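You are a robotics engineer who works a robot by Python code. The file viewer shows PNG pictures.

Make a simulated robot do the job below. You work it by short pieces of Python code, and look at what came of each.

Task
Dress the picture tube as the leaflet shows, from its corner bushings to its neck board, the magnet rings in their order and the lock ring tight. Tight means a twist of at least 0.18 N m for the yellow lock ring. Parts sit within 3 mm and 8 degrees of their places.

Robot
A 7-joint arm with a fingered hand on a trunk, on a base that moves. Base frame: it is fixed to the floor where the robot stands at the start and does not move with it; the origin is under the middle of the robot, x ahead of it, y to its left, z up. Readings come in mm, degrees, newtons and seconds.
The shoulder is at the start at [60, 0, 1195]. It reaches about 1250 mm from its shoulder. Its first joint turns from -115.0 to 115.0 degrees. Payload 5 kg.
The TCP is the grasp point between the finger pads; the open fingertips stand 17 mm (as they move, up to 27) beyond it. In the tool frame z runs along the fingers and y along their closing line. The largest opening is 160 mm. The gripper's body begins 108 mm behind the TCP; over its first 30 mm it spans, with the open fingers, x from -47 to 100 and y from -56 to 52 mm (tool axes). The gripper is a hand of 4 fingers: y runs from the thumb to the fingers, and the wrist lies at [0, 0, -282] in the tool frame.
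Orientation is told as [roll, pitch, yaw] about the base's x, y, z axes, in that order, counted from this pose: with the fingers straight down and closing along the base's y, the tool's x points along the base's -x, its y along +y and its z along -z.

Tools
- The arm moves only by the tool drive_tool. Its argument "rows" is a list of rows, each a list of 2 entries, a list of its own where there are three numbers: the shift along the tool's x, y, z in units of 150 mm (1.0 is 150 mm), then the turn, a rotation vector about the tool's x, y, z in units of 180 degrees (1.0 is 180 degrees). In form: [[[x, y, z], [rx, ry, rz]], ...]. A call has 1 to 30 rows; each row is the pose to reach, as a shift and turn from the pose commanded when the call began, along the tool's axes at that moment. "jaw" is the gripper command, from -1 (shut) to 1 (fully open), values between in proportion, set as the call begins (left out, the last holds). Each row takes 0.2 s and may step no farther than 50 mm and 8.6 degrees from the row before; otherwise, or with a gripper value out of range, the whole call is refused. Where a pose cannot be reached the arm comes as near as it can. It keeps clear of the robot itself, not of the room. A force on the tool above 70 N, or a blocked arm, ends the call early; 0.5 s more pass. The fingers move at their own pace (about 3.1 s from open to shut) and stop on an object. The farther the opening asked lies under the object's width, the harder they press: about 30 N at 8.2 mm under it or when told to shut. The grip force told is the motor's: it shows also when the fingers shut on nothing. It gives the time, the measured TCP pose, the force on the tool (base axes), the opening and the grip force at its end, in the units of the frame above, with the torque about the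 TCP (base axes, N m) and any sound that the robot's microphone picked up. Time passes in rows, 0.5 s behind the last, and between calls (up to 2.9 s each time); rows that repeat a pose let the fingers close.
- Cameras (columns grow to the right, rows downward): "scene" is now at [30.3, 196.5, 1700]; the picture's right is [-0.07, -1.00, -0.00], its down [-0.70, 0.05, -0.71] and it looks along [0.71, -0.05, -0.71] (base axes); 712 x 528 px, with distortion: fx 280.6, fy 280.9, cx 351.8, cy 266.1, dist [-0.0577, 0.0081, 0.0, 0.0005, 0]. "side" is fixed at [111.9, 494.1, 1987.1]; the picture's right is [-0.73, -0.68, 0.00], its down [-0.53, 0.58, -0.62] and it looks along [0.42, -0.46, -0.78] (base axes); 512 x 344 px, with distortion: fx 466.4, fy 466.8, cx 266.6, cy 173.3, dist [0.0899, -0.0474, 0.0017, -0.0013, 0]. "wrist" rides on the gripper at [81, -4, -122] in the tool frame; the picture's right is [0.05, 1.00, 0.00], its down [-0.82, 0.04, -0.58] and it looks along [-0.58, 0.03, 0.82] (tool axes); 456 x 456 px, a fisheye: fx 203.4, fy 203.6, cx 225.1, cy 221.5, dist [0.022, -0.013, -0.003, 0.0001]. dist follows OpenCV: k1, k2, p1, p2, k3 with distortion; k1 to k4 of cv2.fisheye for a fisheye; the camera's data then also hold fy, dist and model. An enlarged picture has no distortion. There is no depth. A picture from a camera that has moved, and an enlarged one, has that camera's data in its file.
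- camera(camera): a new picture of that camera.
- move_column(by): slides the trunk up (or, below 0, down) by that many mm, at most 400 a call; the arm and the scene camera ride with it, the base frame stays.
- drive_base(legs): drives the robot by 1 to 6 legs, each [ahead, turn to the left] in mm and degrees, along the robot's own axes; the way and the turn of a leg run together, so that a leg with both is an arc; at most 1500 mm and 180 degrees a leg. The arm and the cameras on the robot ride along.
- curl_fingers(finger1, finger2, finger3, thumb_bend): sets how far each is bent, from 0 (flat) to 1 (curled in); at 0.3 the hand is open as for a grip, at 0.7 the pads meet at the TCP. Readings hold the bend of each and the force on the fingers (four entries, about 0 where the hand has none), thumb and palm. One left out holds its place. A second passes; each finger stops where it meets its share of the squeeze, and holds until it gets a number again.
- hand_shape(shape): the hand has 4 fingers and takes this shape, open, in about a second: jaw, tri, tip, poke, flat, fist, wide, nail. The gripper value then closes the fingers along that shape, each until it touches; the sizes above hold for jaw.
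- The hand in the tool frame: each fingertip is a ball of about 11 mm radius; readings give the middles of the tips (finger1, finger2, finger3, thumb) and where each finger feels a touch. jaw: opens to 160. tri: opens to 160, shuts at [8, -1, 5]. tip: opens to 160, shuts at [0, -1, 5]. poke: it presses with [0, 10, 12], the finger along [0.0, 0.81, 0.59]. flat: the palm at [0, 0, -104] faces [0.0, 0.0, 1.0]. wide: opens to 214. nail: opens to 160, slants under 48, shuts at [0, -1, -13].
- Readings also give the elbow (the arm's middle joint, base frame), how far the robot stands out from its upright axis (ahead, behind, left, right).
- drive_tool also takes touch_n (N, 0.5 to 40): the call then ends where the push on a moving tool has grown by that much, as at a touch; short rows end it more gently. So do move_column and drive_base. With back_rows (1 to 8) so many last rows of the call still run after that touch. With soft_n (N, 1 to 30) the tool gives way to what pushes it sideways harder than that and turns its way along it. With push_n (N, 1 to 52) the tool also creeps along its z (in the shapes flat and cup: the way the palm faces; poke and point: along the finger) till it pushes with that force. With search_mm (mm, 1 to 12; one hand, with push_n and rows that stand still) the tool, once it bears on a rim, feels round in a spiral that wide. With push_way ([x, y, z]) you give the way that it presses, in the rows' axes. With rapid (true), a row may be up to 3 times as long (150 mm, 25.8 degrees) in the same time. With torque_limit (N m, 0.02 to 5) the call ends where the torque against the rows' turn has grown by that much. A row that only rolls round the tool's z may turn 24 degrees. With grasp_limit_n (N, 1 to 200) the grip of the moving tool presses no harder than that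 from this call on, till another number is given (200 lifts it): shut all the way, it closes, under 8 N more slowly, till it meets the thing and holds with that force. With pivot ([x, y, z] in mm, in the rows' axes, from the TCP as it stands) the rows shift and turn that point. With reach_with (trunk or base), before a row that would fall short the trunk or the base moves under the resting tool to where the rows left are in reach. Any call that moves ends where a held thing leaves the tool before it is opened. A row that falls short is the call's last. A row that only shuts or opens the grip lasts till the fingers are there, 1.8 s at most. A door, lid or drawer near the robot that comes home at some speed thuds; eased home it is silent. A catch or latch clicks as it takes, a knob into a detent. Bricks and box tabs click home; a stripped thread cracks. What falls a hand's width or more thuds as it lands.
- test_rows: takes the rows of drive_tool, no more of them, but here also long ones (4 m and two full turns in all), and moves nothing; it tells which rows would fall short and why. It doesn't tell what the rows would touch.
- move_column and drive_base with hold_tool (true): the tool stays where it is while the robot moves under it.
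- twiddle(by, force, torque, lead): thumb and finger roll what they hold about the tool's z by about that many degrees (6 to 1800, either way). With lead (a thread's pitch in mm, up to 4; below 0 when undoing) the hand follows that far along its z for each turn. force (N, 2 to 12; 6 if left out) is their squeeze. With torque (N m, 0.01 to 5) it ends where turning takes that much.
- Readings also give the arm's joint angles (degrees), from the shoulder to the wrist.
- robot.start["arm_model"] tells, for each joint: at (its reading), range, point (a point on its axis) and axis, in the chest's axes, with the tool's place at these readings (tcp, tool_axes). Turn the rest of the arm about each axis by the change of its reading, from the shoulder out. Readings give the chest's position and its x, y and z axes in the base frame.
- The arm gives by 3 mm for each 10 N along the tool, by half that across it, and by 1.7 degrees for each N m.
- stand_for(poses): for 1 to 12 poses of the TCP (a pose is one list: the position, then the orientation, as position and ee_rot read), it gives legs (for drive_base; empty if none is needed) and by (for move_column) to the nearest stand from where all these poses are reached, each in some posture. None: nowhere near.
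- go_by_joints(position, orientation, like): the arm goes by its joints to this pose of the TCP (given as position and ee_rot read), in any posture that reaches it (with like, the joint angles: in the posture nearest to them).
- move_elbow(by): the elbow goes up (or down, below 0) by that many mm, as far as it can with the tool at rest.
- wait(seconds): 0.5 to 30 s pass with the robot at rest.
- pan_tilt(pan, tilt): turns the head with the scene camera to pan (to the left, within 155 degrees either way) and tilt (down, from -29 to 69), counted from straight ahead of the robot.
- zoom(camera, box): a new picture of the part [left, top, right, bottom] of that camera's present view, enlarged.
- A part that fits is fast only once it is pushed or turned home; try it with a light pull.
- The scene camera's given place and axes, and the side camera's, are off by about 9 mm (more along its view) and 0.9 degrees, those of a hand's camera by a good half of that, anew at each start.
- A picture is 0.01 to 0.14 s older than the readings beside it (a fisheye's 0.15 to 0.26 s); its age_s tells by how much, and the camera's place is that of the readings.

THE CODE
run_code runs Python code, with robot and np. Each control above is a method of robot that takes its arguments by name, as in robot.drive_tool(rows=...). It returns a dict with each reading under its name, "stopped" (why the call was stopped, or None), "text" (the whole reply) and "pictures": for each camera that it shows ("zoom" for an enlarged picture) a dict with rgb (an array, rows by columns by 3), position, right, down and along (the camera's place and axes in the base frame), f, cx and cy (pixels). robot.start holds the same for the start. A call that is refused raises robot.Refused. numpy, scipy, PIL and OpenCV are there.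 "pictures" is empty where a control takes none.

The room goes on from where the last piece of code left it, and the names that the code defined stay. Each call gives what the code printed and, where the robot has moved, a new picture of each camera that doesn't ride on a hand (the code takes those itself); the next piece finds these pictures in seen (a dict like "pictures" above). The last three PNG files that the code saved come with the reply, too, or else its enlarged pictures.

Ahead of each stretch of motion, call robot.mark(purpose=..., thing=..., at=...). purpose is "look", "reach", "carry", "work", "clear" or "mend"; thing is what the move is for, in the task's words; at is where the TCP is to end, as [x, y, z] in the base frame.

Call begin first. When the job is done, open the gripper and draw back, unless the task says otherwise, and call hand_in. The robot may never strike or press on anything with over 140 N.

Request:
begin()

```text
The code runs in /workdir/runs/start0.
time_s: 0.0
position: [467.6, -436.7, 1131.5]
ee_rot: [-0.1, -0.1, 0.0]
ft_force: [0.6, -0.4, 0.3]
torque: [0.0, -0.01, 0.02]
grip_width: 160.1
grip_force: 0.1
shape: jaw
bend: [0.3, 0.3, 0.3, 0.3]
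finger forces: [0.0, 0.0, 0.1, 0.1, 0.0, 0.0]
fingertips: [[30.2, 89.8, 7.5], [-0.6, 90.3, 7.6], [-30.1, 89.9, 7.5], [-0.7, -92.4, 3.3]]
joint angles: [71.8, 21.0, 30.6, 108.1, -13.1, 54.3, -125.2]
elbow: [147.3, -198.6, 1647.9]
trunk travel left (down, up): [-550.0, 440.0]
robot x, y, heading: [1.1, -0.0, 0.3]
stands out: [535.0, 310.0, 350.0, 543.0]
chest position: [-0.0, -0.8, 1195.8]
chest axes: [[1.0, 0.0, 0.0], [0.0, 1.0, 0.0001], [0.0, -0.0001, 1.0]]
head pan, tilt: [-4.1, 44.9]
at 0 s; pictures: scene, side
```

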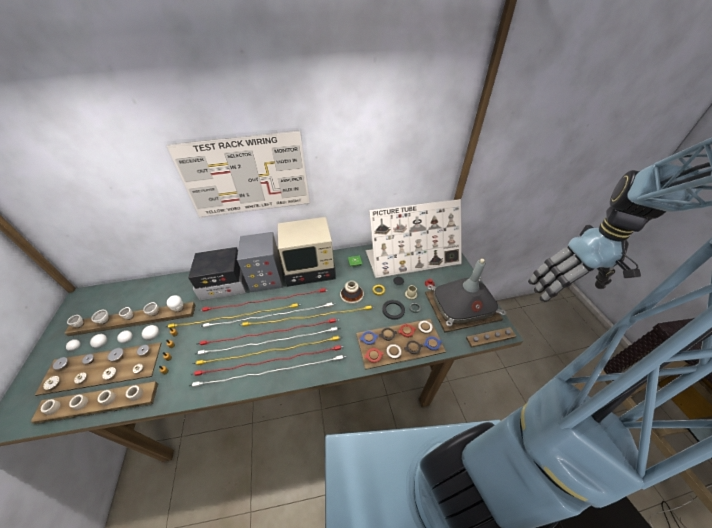

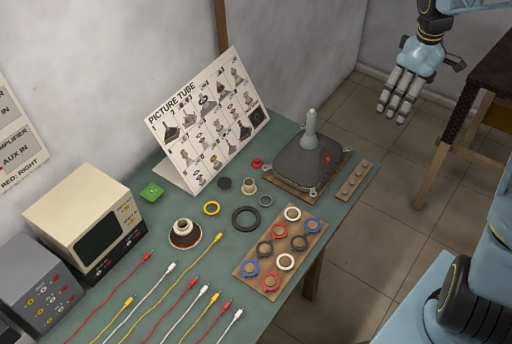

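```python
from PIL import Image
import cv2, json
print(robot.start.keys())
print(robot.start['arm_model'])
def save(p,name,scale=1):
    im=Image.fromarray(np.asarray(p['rgb']).astype(np.uint8))
    if scale!=1: im=im.resize((int(im.width*scale),int(im.height*scale)),Image.LANCZOS)
    im.save(name)
r=robot.zoom(camera='scene',box=[362,192,472,282]); z1=r['pictures']['zoom']; print(r['text']); print({k:(v if k!='rgb' else v.shape) for k,v in z1.items()})
r=robot.zoom(camera='side',box=[135,40,285,200]); z2=r['pictures']['zoom']
r=robot.zoom(camera='side',box=[130,100,390,320]); z3=r['pictures']['zoom']
```

```text
dict_keys(['stopped', 'text', 'time_s', 'position', 'ee_rot', 'ft_force', 'torque', 'grip_width', 'grip_force', 'shape', 'bend', 'finger forces', 'fingertips', 'joint angles', 'elbow', 'trunk travel left (down, up)', 'robot x, y, heading', 'stands out', 'chest position', 'chest axes', 'head pan, tilt', 'pictures', 'arm_model'])
{'at': [71.81, 21.04, 30.58, 108.05, -13.07, 54.29, -125.23], 'range': [[-112.0, 112.0], [-18.0, 155.0], [-147.0, 147.0], [2.0, 147.0], [-164.0, 164.0], [-115.0, 115.0], [-172.0, 172.0]], 'point': [[60.0, 0.1, -99.9], [60.0, 0.1, 0.1], [76.7, -50.9, 139.9], [147.6, -196.2, 452.7], [259.8, -287.5, 400.9], [467.7, -434.5, 218.2], [467.7, -434.6, 148.2]], 'axis': [[0.0, -0.0001, -1.0], [0.95, 0.3122, 0.0], [0.112, -0.341, 0.9334], [0.6697, 0.7198, 0.1826], [0.6633, -0.4692, -0.5831], [0.5768, 0.8169, -0.0011], [-0.0001, -0.0013, -1.0]], 'slides': [False, False, False, False, False, False, False], 'tcp': [467.6, -434.9, -63.5], 'tool_axes': [[-1.0, 0.0, 0.0001], [0.0, 1.0, -0.0013], [-0.0001, -0.0013, -1.0]]}
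5.77 times; it has an f, cx and cy of its own
{'position': array([  30.3,  196.5, 1700. ]), 'right': array([-7.220e-02, -9.974e-01, -1.000e-04]), 'down': array([-0.7046,  0.0511, -0.7078]), 'along': array([ 0.7059, -0.051 , -0.7064]), 'f': 1619.6, 'cx': -25.4, 'cy': 433.4, 'age_s': 0.025, 'rgb': (526, 712, 3)}
at 0 s; pictures: 002_zoom.png, 003_zoom.png, 004_zoom.png
```

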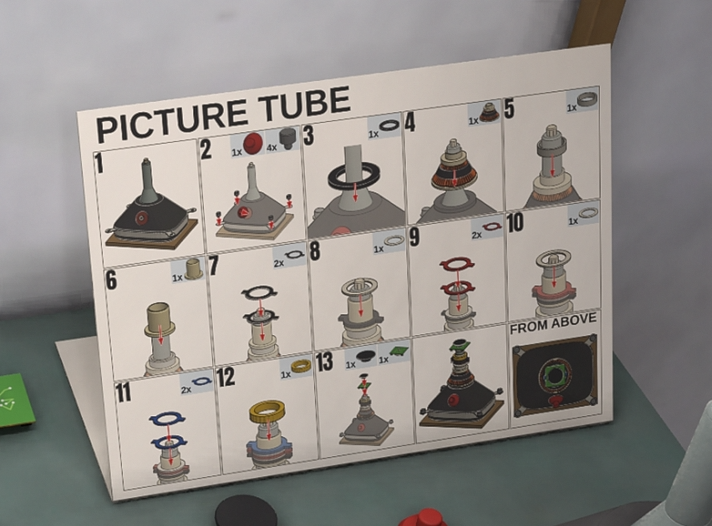

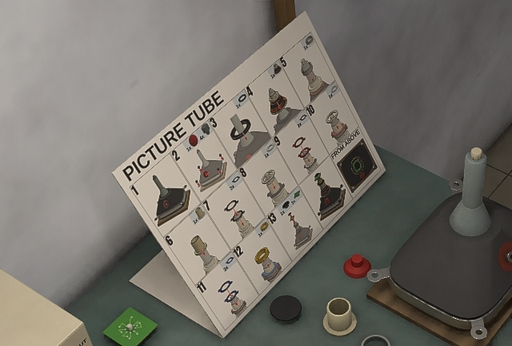

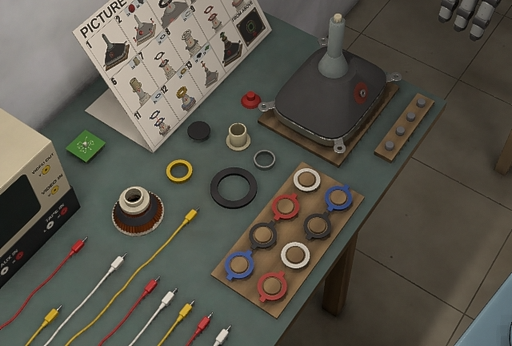

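```python
im=Image.fromarray(z1['rgb'])
im.crop((85,110,405,400)).resize((1280,1160),Image.LANCZOS).save('a.png')
im.crop((300,75,620,340)).resize((1280,1060),Image.LANCZOS).save('b.png')
im.crop((105,300,620,500)).resize((1545,600),Image.LANCZOS).save('c.png')
```

```text
at 0 s; pictures: a.png, b.png, c.png
```

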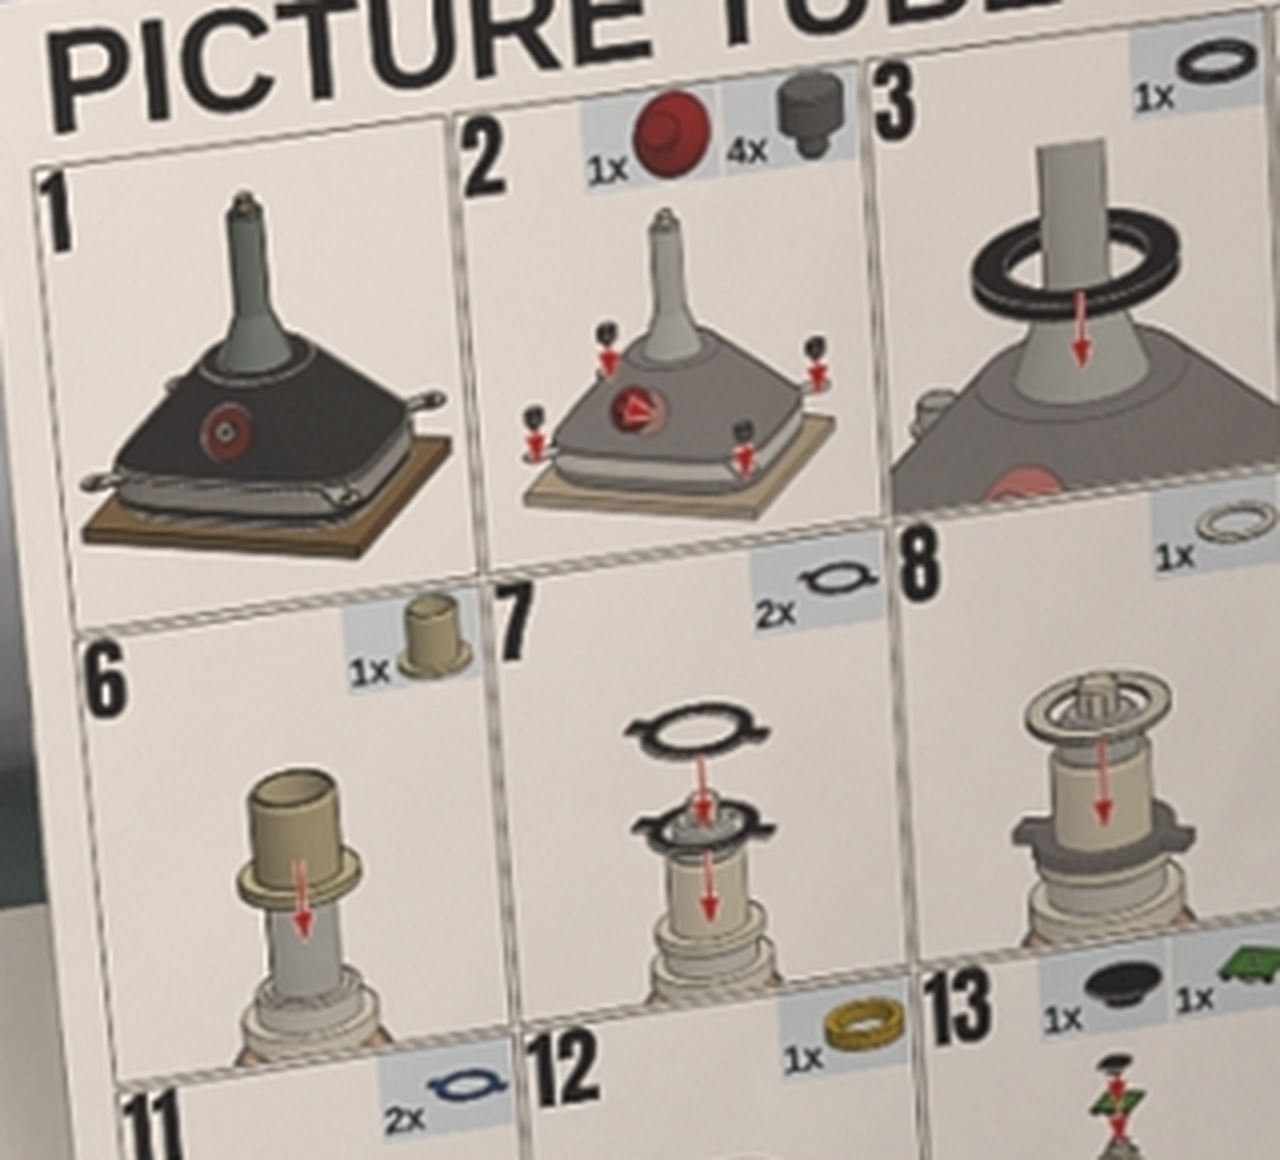

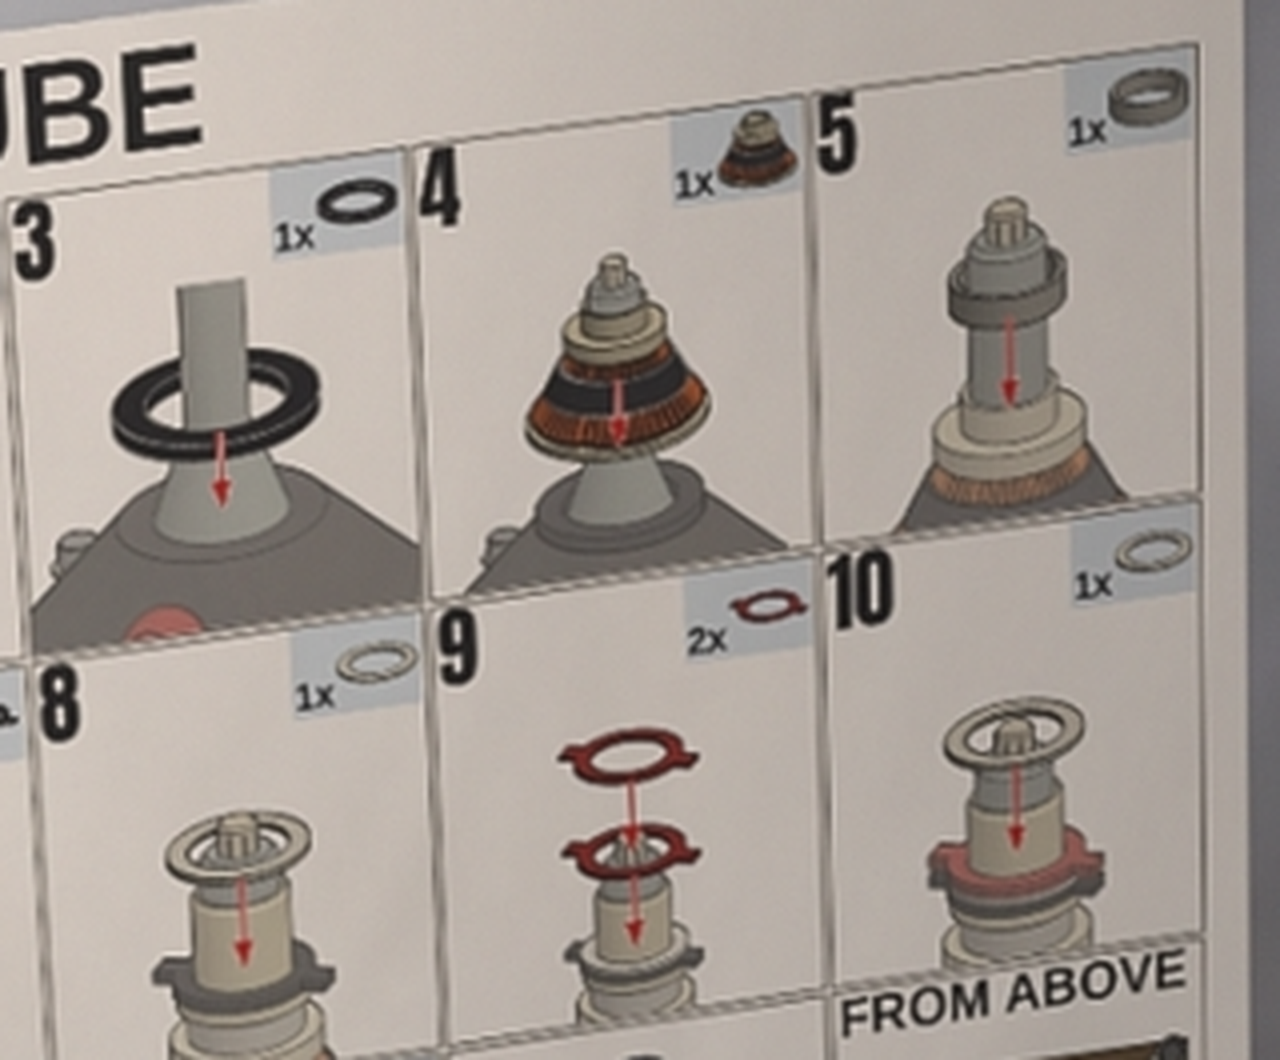

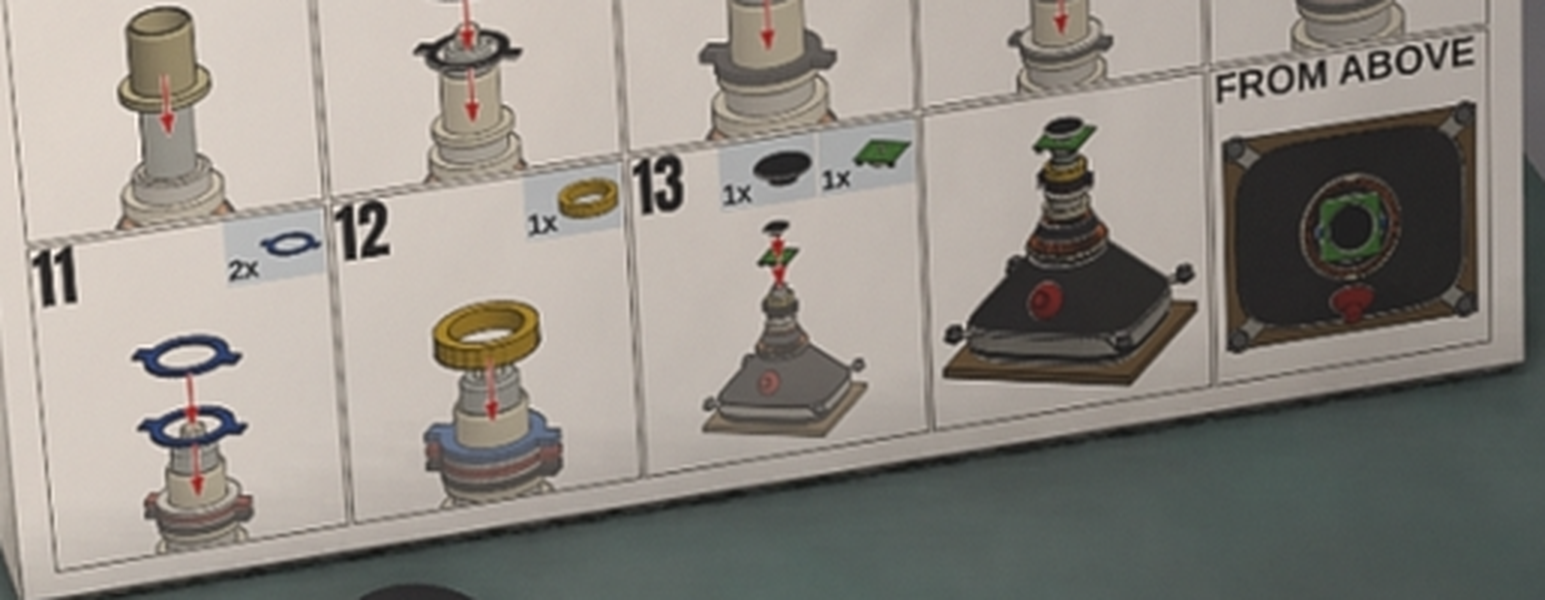

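```python
Z={}
def zoom(cam,box,key=None):
    r=robot.zoom(camera=cam,box=[float(b) for b in box]); p=r['pictures']['zoom']
    if key: Z[key]=p
    return p
zoom('scene',[410,250,530,350],'s_tube')
zoom('scene',[330,245,450,335],'s_parts')
zoom('scene',[345,300,465,380],'s_rings')
for k in Z: print(k,{a:(b if a!='rgb' else b.shape) for a,b in Z[k].items()})
```

```text
s_tube {'position': array([  30.3,  196.5, 1700. ]), 'right': array([-7.220e-02, -9.974e-01, -1.000e-04]), 'down': array([-0.7046,  0.0511, -0.7078]), 'along': array([ 0.7059, -0.051 , -0.7064]), 'f': 1438.2, 'cx': -263.1, 'cy': 84.3, 'age_s': 0.025, 'rgb': (526, 712, 3)}
s_parts {'position': array([  30.3,  196.5, 1700. ]), 'right': array([-7.220e-02, -9.974e-01, -1.000e-04]), 'down': array([-0.7046,  0.0511, -0.7078]), 'along': array([ 0.7059, -0.051 , -0.7064]), 'f': 1626.0, 'cx': 132.0, 'cy': 123.1, 'age_s': 0.025, 'rgb': (526, 712, 3)}
s_rings {'position': array([  30.3,  196.5, 1700. ]), 'right': array([-7.220e-02, -9.974e-01, -1.000e-04]), 'down': array([-0.7046,  0.0511, -0.7078]), 'along': array([ 0.7059, -0.051 , -0.7064]), 'f': 1635.3, 'cx': 40.0, 'cy': -173.8, 'age_s': 0.025, 'rgb': (526, 712, 3)}
at 0 s; pictures: 005_zoom.png, 006_zoom.png, 007_zoom.png
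```

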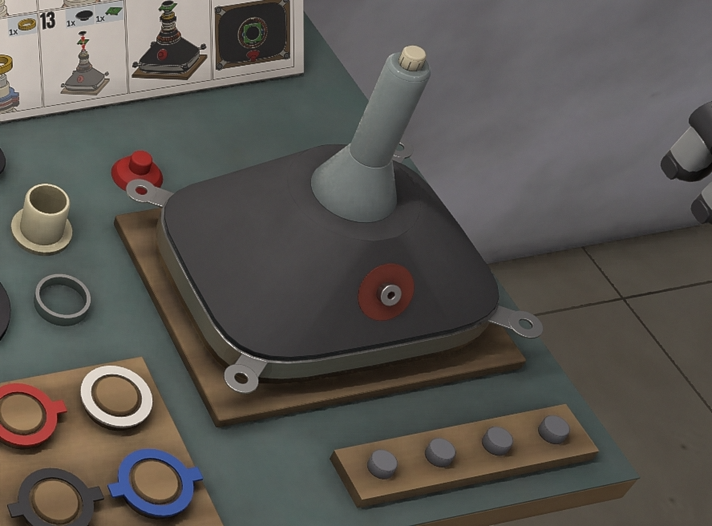

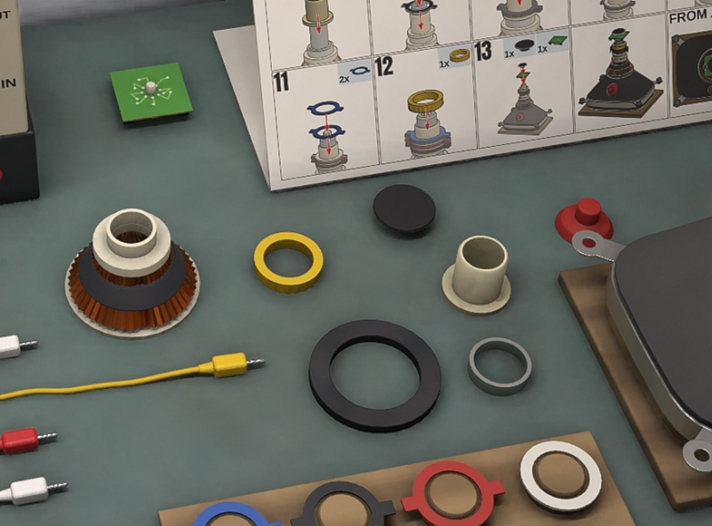

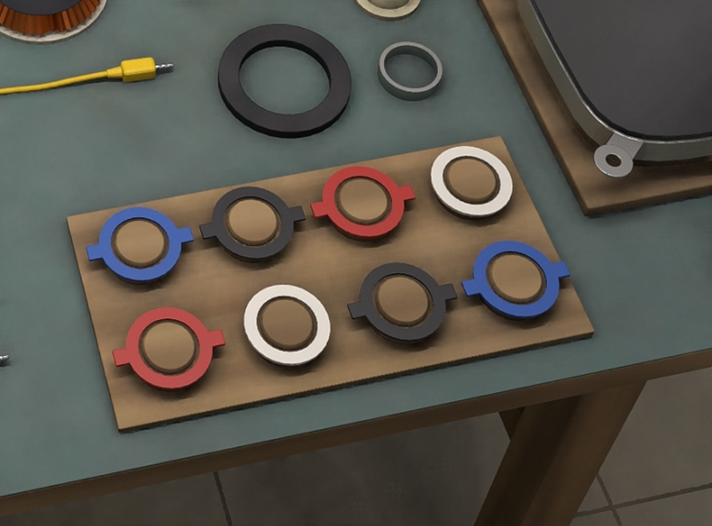

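```python
zoom('side',[255,100,385,205],'d_tube')
zoom('side',[130,150,290,260],'d_parts')
zoom('side',[220,195,345,305],'d_rings')
for k in Z: print(k,{a:(b if a!='rgb' else b.shape) for a,b in Z[k].items()})
```

```text
s_tube {'position': array([  30.3,  196.5, 1700. ]), 'right': array([-7.220e-02, -9.974e-01, -1.000e-04]), 'down': array([-0.7046,  0.0511, -0.7078]), 'along': array([ 0.7059, -0.051 , -0.7064]), 'f': 1438.2, 'cx': -263.1, 'cy': 84.3, 'age_s': 0.025, 'rgb': (526, 712, 3)}
s_parts {'position': array([  30.3,  196.5, 1700. ]), 'right': array([-7.220e-02, -9.974e-01, -1.000e-04]), 'down': array([-0.7046,  0.0511, -0.7078]), 'along': array([ 0.7059, -0.051 , -0.7064]), 'f': 1626.0, 'cx': 132.0, 'cy': 123.1, 'age_s': 0.025, 'rgb': (526, 712, 3)}
s_rings {'position': array([  30.3,  196.5, 1700. ]), 'right': array([-7.220e-02, -9.974e-01, -1.000e-04]), 'down': array([-0.7046,  0.0511, -0.7078]), 'along': array([ 0.7059, -0.051 , -0.7064]), 'f': 1635.3, 'cx': 40.0, 'cy': -173.8, 'age_s': 0.025, 'rgb': (526, 712, 3)}
d_tube {'position': array([ 111.9,  494.1, 1987.1]), 'right': array([-0.734 , -0.6791,  0.    ]), 'down': array([-0.5321,  0.5752, -0.6213]), 'along': array([ 0.4219, -0.456 , -0.7836]), 'f': 1538.3, 'cx': 80.7, 'cy': 241.2, 'age_s': 0.013, 'rgb': (346, 512, 3)}
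d_parts {'position': array([ 111.9,  494.1, 1987.1]), 'right': array([-0.734 , -0.6791,  0.    ]), 'down': array([-0.5321,  0.5752, -0.6213]), 'along': array([ 0.4219, -0.456 , -0.7836]), 'f': 1471.7, 'cx': 432.7, 'cy': 73.4, 'age_s': 0.013, 'rgb': (346, 512, 3)}
d_rings {'position': array([ 111.9,  494.1, 1987.1]), 'right': array([-0.734 , -0.6791,  0.    ]), 'down': array([-0.5321,  0.5752, -0.6213]), 'along': array([ 0.4219, -0.456 , -0.7836]), 'f': 1479.4, 'cx': 205.6, 'cy': -68.6, 'age_s': 0.013, 'rgb': (346, 512, 3)}
at 0 s; pictures: 008_zoom.png, 009_zoom.png, 010_zoom.png
```

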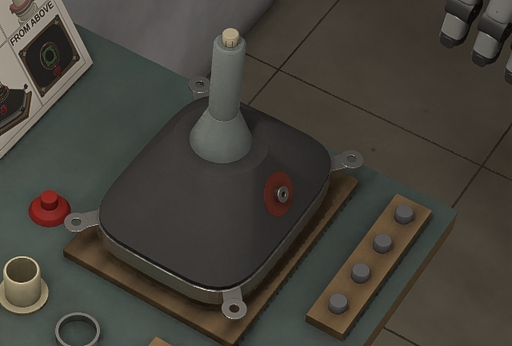

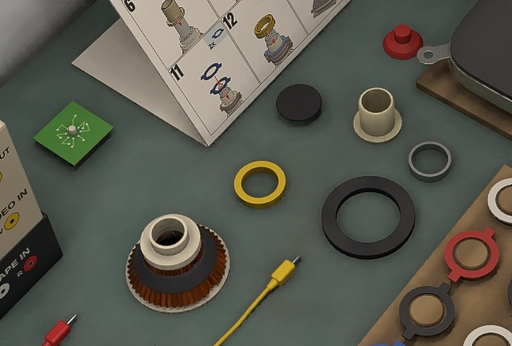

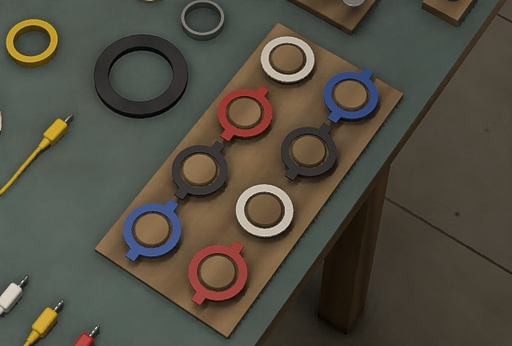

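```python
def ray(p,u,v):
    d=np.array(p['along'])+np.array(p['right'])*(u-p['cx'])/p['f']+np.array(p['down'])*(v-p['cy'])/p['f']
    return np.array(p['position'],float), d/np.linalg.norm(d)
def proj(p,X):
    X=np.asarray(X,float)-np.array(p['position'])
    z=X@np.array(p['along'])
    return np.stack([p['cx']+p['f']*(X@np.array(p['right']))/z, p['cy']+p['f']*(X@np.array(p['down']))/z],-1)
def tri(obs):
    A=np.zeros((3,3));b=np.zeros(3);rs=[]
    for p,u,v in obs:
        o,d=ray(p,u,v);M=np.eye(3)-np.outer(d,d);A+=M;b+=M@o;rs.append((o,M))
    X=np.linalg.solve(A,b)
    return X,[round(float(np.linalg.norm(M@(X-o))),1) for o,M in rs]
def onz(p,u,v,z):
    o,d=ray(p,u,v);return o+d*(z-o[2])/d[2]
np.set_printoptions(precision=2,suppress=True,linewidth=160)
pairs={
'neck top':(('s_tube',413,53),('d_tube',231,34)),
'earFL':(('s_tube',141,190),('d_tube',77,221)),
'earNL':(('s_tube',241,377),('d_tube',234,308)),
'earNR':(('s_tube',526,323),('d_tube',351,159)),
'earFR':(('s_tube',400,151),('d_tube',199,86)),
'anode':(('s_tube',391,295),('d_tube',283,194)),
'b1':(('s_tube',383,461),('d_tube',338,300)),
'b2':(('s_tube',441,450),('d_tube',361,270)),
'b3':(('s_tube',498,438),('d_tube',383,240)),
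'b4':(('s_tube',556,427),('d_tube',404,211)),
'redcap':(('s_tube',141,158),('d_tube',49,197)),
'board':(('s_parts',151,87),('d_parts',73,128)),
'yoke':(('s_parts',131,226),('d_parts',169,230)),
'yellow':(('s_parts',288,257),('d_parts',260,182)),
'bcap':(('s_parts',404,207),('d_parts',299,102)),
'sleeve':(('s_parts',483,253),('d_parts',375,99)),
'rubber':(('s_parts',375,372),('d_parts',368,214)),
'clamp':(('s_parts',501,362),('d_parts',430,158)),
'blue1':(('s_rings',140,242),('d_rings',152,229)),
'white1':(('s_rings',472,180),('d_rings',288,59)),
'red2':(('s_rings',169,346),('d_rings',218,271)),
'blue2':(('s_rings',516,277),('d_rings',351,95)),
'rbFL':(('s_rings',67,217),('d_rings',95,248)),
'rbNL':(('s_rings',119,429),('d_rings',229,336)),
'rbNR':(('s_rings',594,332),('d_rings',403,93)),
'rbFR':(('s_rings',500,137),('d_rings',278,23)),
'tabcorner':(('s_tube',640,478),('d_tube',457,208)),
'leaflet':(('s_parts',272,191),('d_parts',208,146)),
}
for k,v in pairs.items():
    print(k,*tri([(Z[a],u,w) for a,u,w in v]))
```

```text
neck top [ 661.27 -284.73 1070.29] [5.3, 5.3]
earFL [ 729.39 -166.99  868.78] [4.8, 4.8]
earNL [ 556.86 -187.44  872.05] [4.3, 4.3]
earNR [ 589.39 -405.55  866.29] [4.5, 4.5]
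earFR [ 770.51 -393.99  849.28] [4.6, 4.6]
anode [ 591.11 -294.71  908.13] [4.9, 4.9]
b1 [ 502.14 -273.47  846.88] [5.4, 5.4]
b2 [ 507.64 -316.08  846.23] [5.4, 5.4]
b3 [ 513.55 -358.47  846.59] [5.6, 5.6]
b4 [ 522.04 -405.72  840.75] [5.6, 5.6]
redcap [ 786.   -187.98  840.43] [4.3, 4.3]
board [940.38 113.24 832.42] [4.4, 4.4]
yoke [754.03 142.45 882.73] [4.1, 4.1]
yellow [762.43  31.81 830.74] [3.6, 3.6]
bcap [803.62 -58.78 830.71] [4.1, 4.1]
sleeve [736.43 -97.99 856.04] [5.1, 5.1]
rubber [663.3  -12.73 827.4 ] [4.4, 4.4]
clamp [662.36 -96.47 831.43] [4.4, 4.4]
blue1 [539.98  98.29 840.48] [3.4, 3.4]
white1 [ 567.47 -109.93  841.56] [4.0, 4.0]
red2 [471.15  90.   844.29] [3.6, 3.6]
blue2 [ 498.35 -116.75  846.23] [4.0, 4.0]
rbFL [568.62 139.27 826.39] [3.4, 3.4]
rbNL [428.71 122.81 836.05] [3.3, 3.3]
rbNR [ 468.95 -157.49  832.26] [4.9, 4.9]
rbFR [ 606.54 -141.35  827.55] [4.5, 4.5]
tabcorner [ 494.94 -464.1   814.09] [6.7, 6.7]
leaflet [838.29  31.95 817.01] [3.8, 3.8]
at 0 s; pictures: none, as the robot has not moved
```

```python
r=robot.camera(camera='wrist'); w0=r['pictures']['wrist']; print({k:(v if k!='rgb' else v.shape) for k,v in w0.items()}); print(r['text'])
save(w0,'a.png',2)
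```

```text
{'position': array([ 386.2, -438.8, 1252.5]), 'right': array([-0.05,  1.  , -0.  ]), 'down': array([0.81, 0.04, 0.58]), 'along': array([ 0.58,  0.03, -0.82]), 'f': 203.4, 'cx': 225.1, 'cy': 221.5, 'fy': 203.6, 'dist': array([ 0.02, -0.01, -0.  ,  0.  ]), 'model': 'fisheye', 'age_s': 0.209, 'rgb': (456, 456, 3)}
taken
at 0 s; pictures: a.png
```

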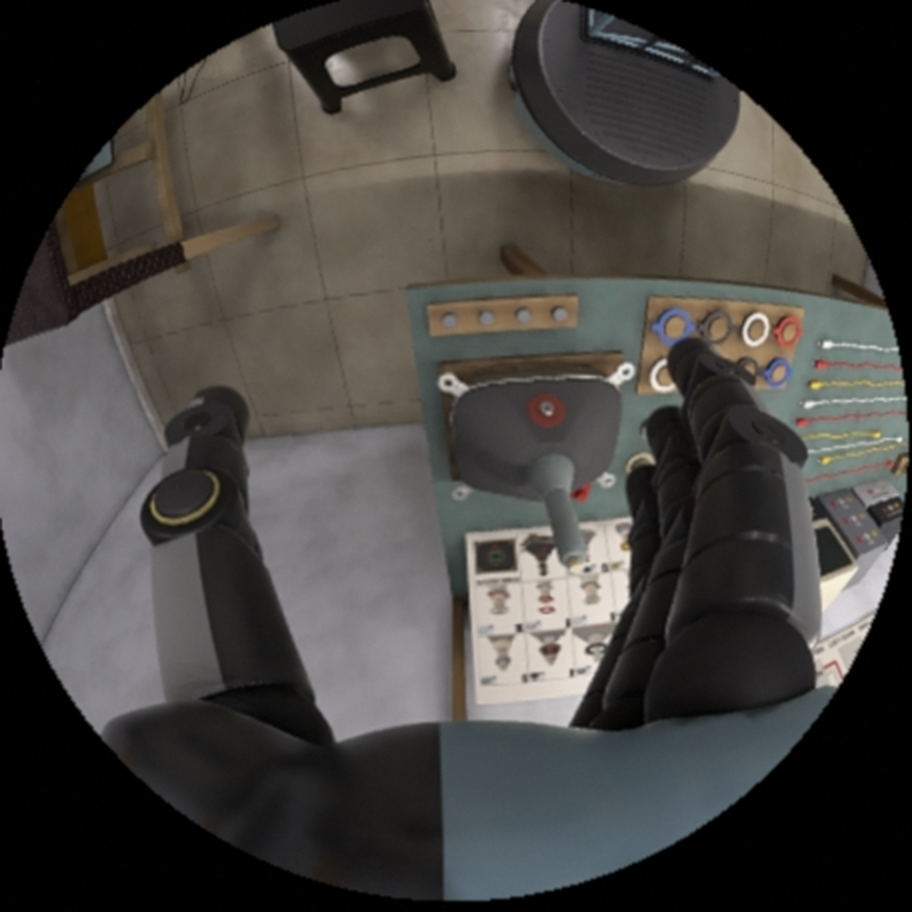

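```python
np.set_printoptions(precision=4,suppress=True,linewidth=160)
zoom('wrist',[200,140,325,265],'w_tube')
zoom('wrist',[315,135,410,215],'w_rings')
zoom('wrist',[228,255,318,355],'w_leaf')
for k in ['w_tube','w_rings','w_leaf']: print(k,{a:(b if a!='rgb' else b.shape) for a,b in Z[k].items()})
for k,n in zip(['w_tube','w_rings','w_leaf'],'abc'): save(Z[k],n+'.png',2)
```

```text
w_tube {'position': array([ 386.2, -438.8, 1252.5]), 'right': array([-0.0511,  0.9987, -0.0016]), 'down': array([0.8145, 0.0426, 0.5786]), 'along': array([ 0.578 ,  0.0282, -0.8156]), 'f': 655.4, 'cx': 85.6, 'cy': 301.5, 'age_s': 0.209, 'rgb': (456, 456, 3)}
w_rings {'position': array([ 386.2, -438.8, 1252.5]), 'right': array([-0.0511,  0.9987, -0.0016]), 'down': array([0.8145, 0.0426, 0.5786]), 'along': array([ 0.578 ,  0.0282, -0.8156]), 'f': 489.7, 'cx': -231.1, 'cy': 396.6, 'age_s': 0.209, 'rgb': (456, 456, 3)}
w_leaf {'position': array([ 386.2, -438.8, 1252.5]), 'right': array([-0.0511,  0.9987, -0.0016]), 'down': array([0.8145, 0.0426, 0.5786]), 'along': array([ 0.578 ,  0.0282, -0.8156]), 'f': 683.7, 'cx': 24.5, 'cy': -113.6, 'age_s': 0.209, 'rgb': (456, 456, 3)}
at 0 s; pictures: a.png, b.png, c.png
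```

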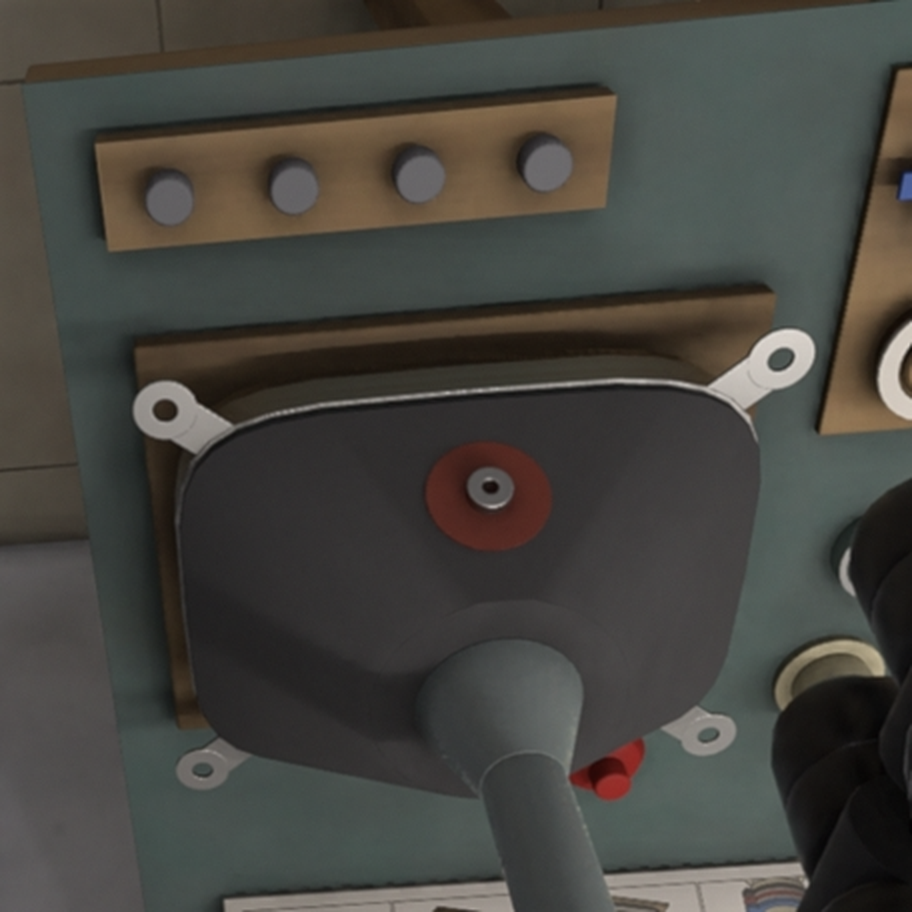

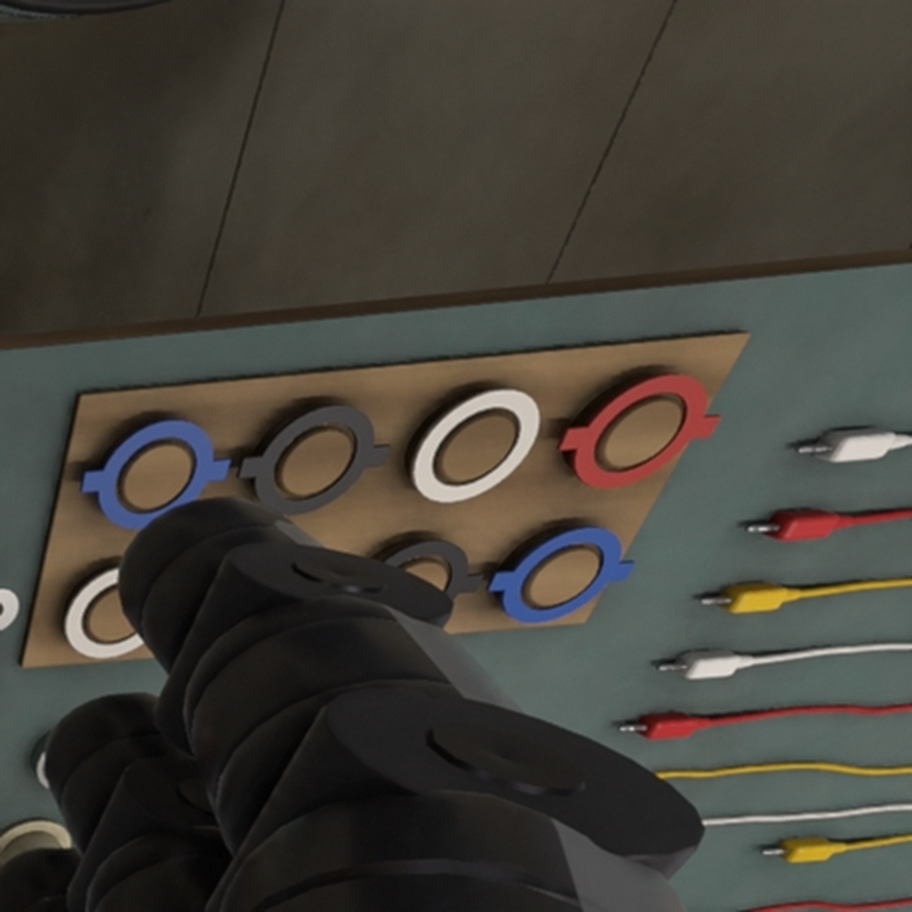

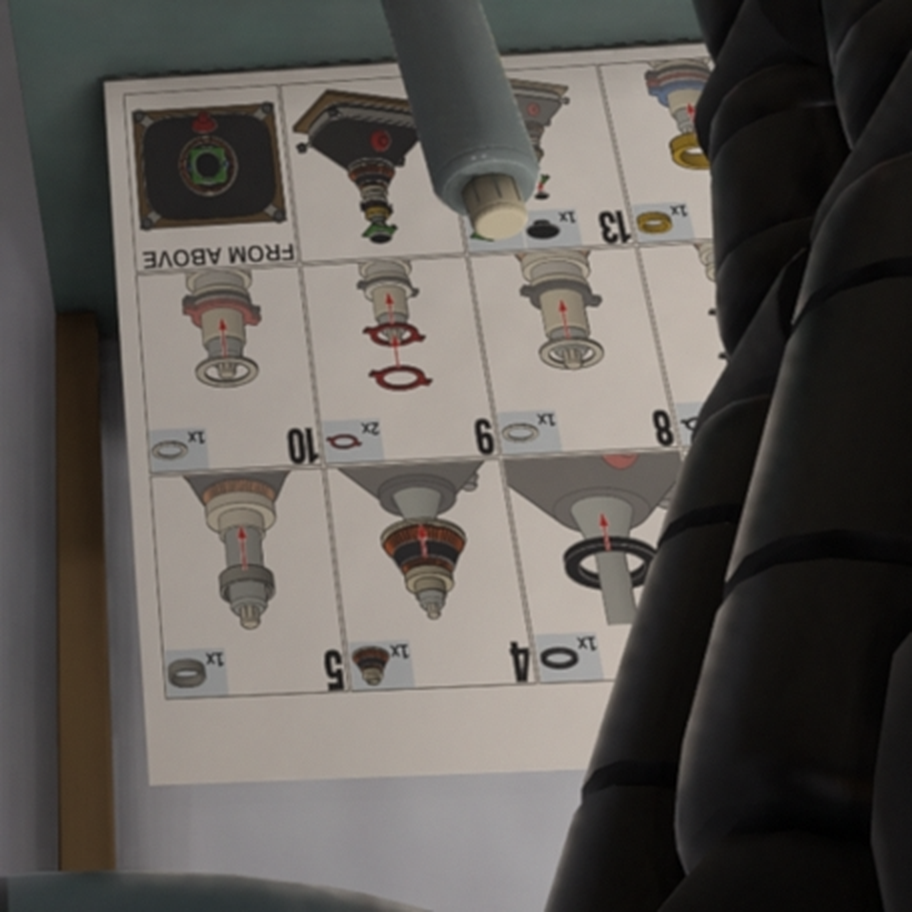

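```python
from scipy.spatial.transform import Rotation as Rot
from scipy.optimize import least_squares
S0=robot.start['pictures']
print({k:{a:(b if a!='rgb' else b.shape) for a,b in v.items()} for k,v in S0.items()})
def rawproj(p,X):
    X=np.atleast_2d(np.asarray(X,float))-np.array(p['position'])
    c=np.stack([X@p['right'],X@p['down'],X@p['along']],-1)
    if 'dist' not in p: return np.stack([p['cx']+p['f']*c[:,0]/c[:,2],p['cy']+p['f']*c[:,1]/c[:,2]],-1)
    K=np.array([[p['f'],0,p['cx']],[0,p['fy'],p['cy']],[0,0,1.]])
    if p.get('model')=='fisheye':
        rr=np.hypot(c[:,0],c[:,1]);th=np.arctan2(rr,c[:,2]);k=p['dist']
        td=th*(1+k[0]*th**2+k[1]*th**4+k[2]*th**6+k[3]*th**8)
        return np.stack([p['cx']+p['f']*td*c[:,0]/np.maximum(rr,1e-9),p['cy']+p['fy']*td*c[:,1]/np.maximum(rr,1e-9)],-1)
    return cv2.projectPoints(c,np.zeros(3),np.zeros(3),K,np.array(p['dist'],float))[0][:,0]
def zoom_at(cam,X,mm,key=None,ref=None):
    ref=ref or robot.camera(camera=cam)['pictures'][cam]
    u,v=rawproj(ref,X)[0]; d=np.linalg.norm(np.array(X)-ref['position'])
    H,W=ref['rgb'].shape[:2]
    h=mm/2*ref['f']/d; w=h*W/H
    return zoom(cam,[max(0,u-w),max(0,v-h),min(W,u+w),min(H,v+h)],key)
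def sheet(ims,name,cols=3,size=None):
    ims=[Image.fromarray(i['rgb']) if isinstance(i,dict) else i for i in ims]
    if size: ims=[i.resize((size,int(size*i.height/i.width)),Image.LANCZOS) for i in ims]
    w=max(i.width for i in ims);h=max(i.height for i in ims)
    s=Image.new('RGB',(w*min(cols,len(ims)),h*((len(ims)+cols-1)//cols)))
    for n,i in enumerate(ims): s.paste(i,((n%cols)*w,(n//cols)*h))
    s.save(name)
P0={'redcap':[786,-188,832],'board':[940,113,825],'yoke':[754,142,850],'yellow':[762,32,828],'bcap':[803,-59,826],'sleeve':[736,-98,840],'clamp':[662,-96,828],'neck':[661,-285,1060],'anode':[591,-295,905]}
A=[];B=[]
for k,X in P0.items():
    mm=110 if k in('yoke',) else 75
    A.append(zoom_at('scene',X,mm,'s0_'+k,S0['scene'])); B.append(zoom_at('side',X,mm,'d0_'+k,S0['side']))
sheet(A,'a.png',3,520); sheet(B,'b.png',3,512)
```

```text
{'scene': {'position': array([  30.3,  196.5, 1700. ]), 'right': array([-0.0722, -0.9974, -0.0001]), 'down': array([-0.7046,  0.0511, -0.7078]), 'along': array([ 0.7059, -0.051 , -0.7064]), 'f': 280.6, 'cx': 351.8, 'cy': 266.1, 'fy': 280.9, 'dist': array([-0.0577,  0.0081,  0.    ,  0.0005,  0.    ]), 'model': 'radial', 'age_s': 0.025, 'rgb': (528, 712, 3)}, 'wrist': {'position': array([ 386.2, -438.8, 1252.5]), 'right': array([-0.0511,  0.9987, -0.0016]), 'down': array([0.8145, 0.0426, 0.5786]), 'along': array([ 0.578 ,  0.0282, -0.8156]), 'f': 203.4, 'cx': 225.1, 'cy': 221.5, 'fy': 203.6, 'dist': array([ 0.022 , -0.013 , -0.003 ,  0.0001]), 'model': 'fisheye', 'age_s': 0.209, 'rgb': (456, 456, 3)}, 'side': {'position': array([ 111.9,  494.1, 1987.1]), 'right': array([-0.734 , -0.6791,  0.    ]), 'down': array([-0.5321,  0.5752, -0.6213]), 'along': array([ 0.4219, -0.456 , -0.7836]), 'f': 466.4, 'cx': 266.6, 'cy': 173.3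, 'fy': 466.8, 'dist': array([ 0.0899, -0.0474,  0.0017, -0.0013,  0.    ]), 'model': 'radial', 'age_s': 0.013, 'rgb': (344, 512, 3)}}
at 0 s; pictures: a.png, b.png
```

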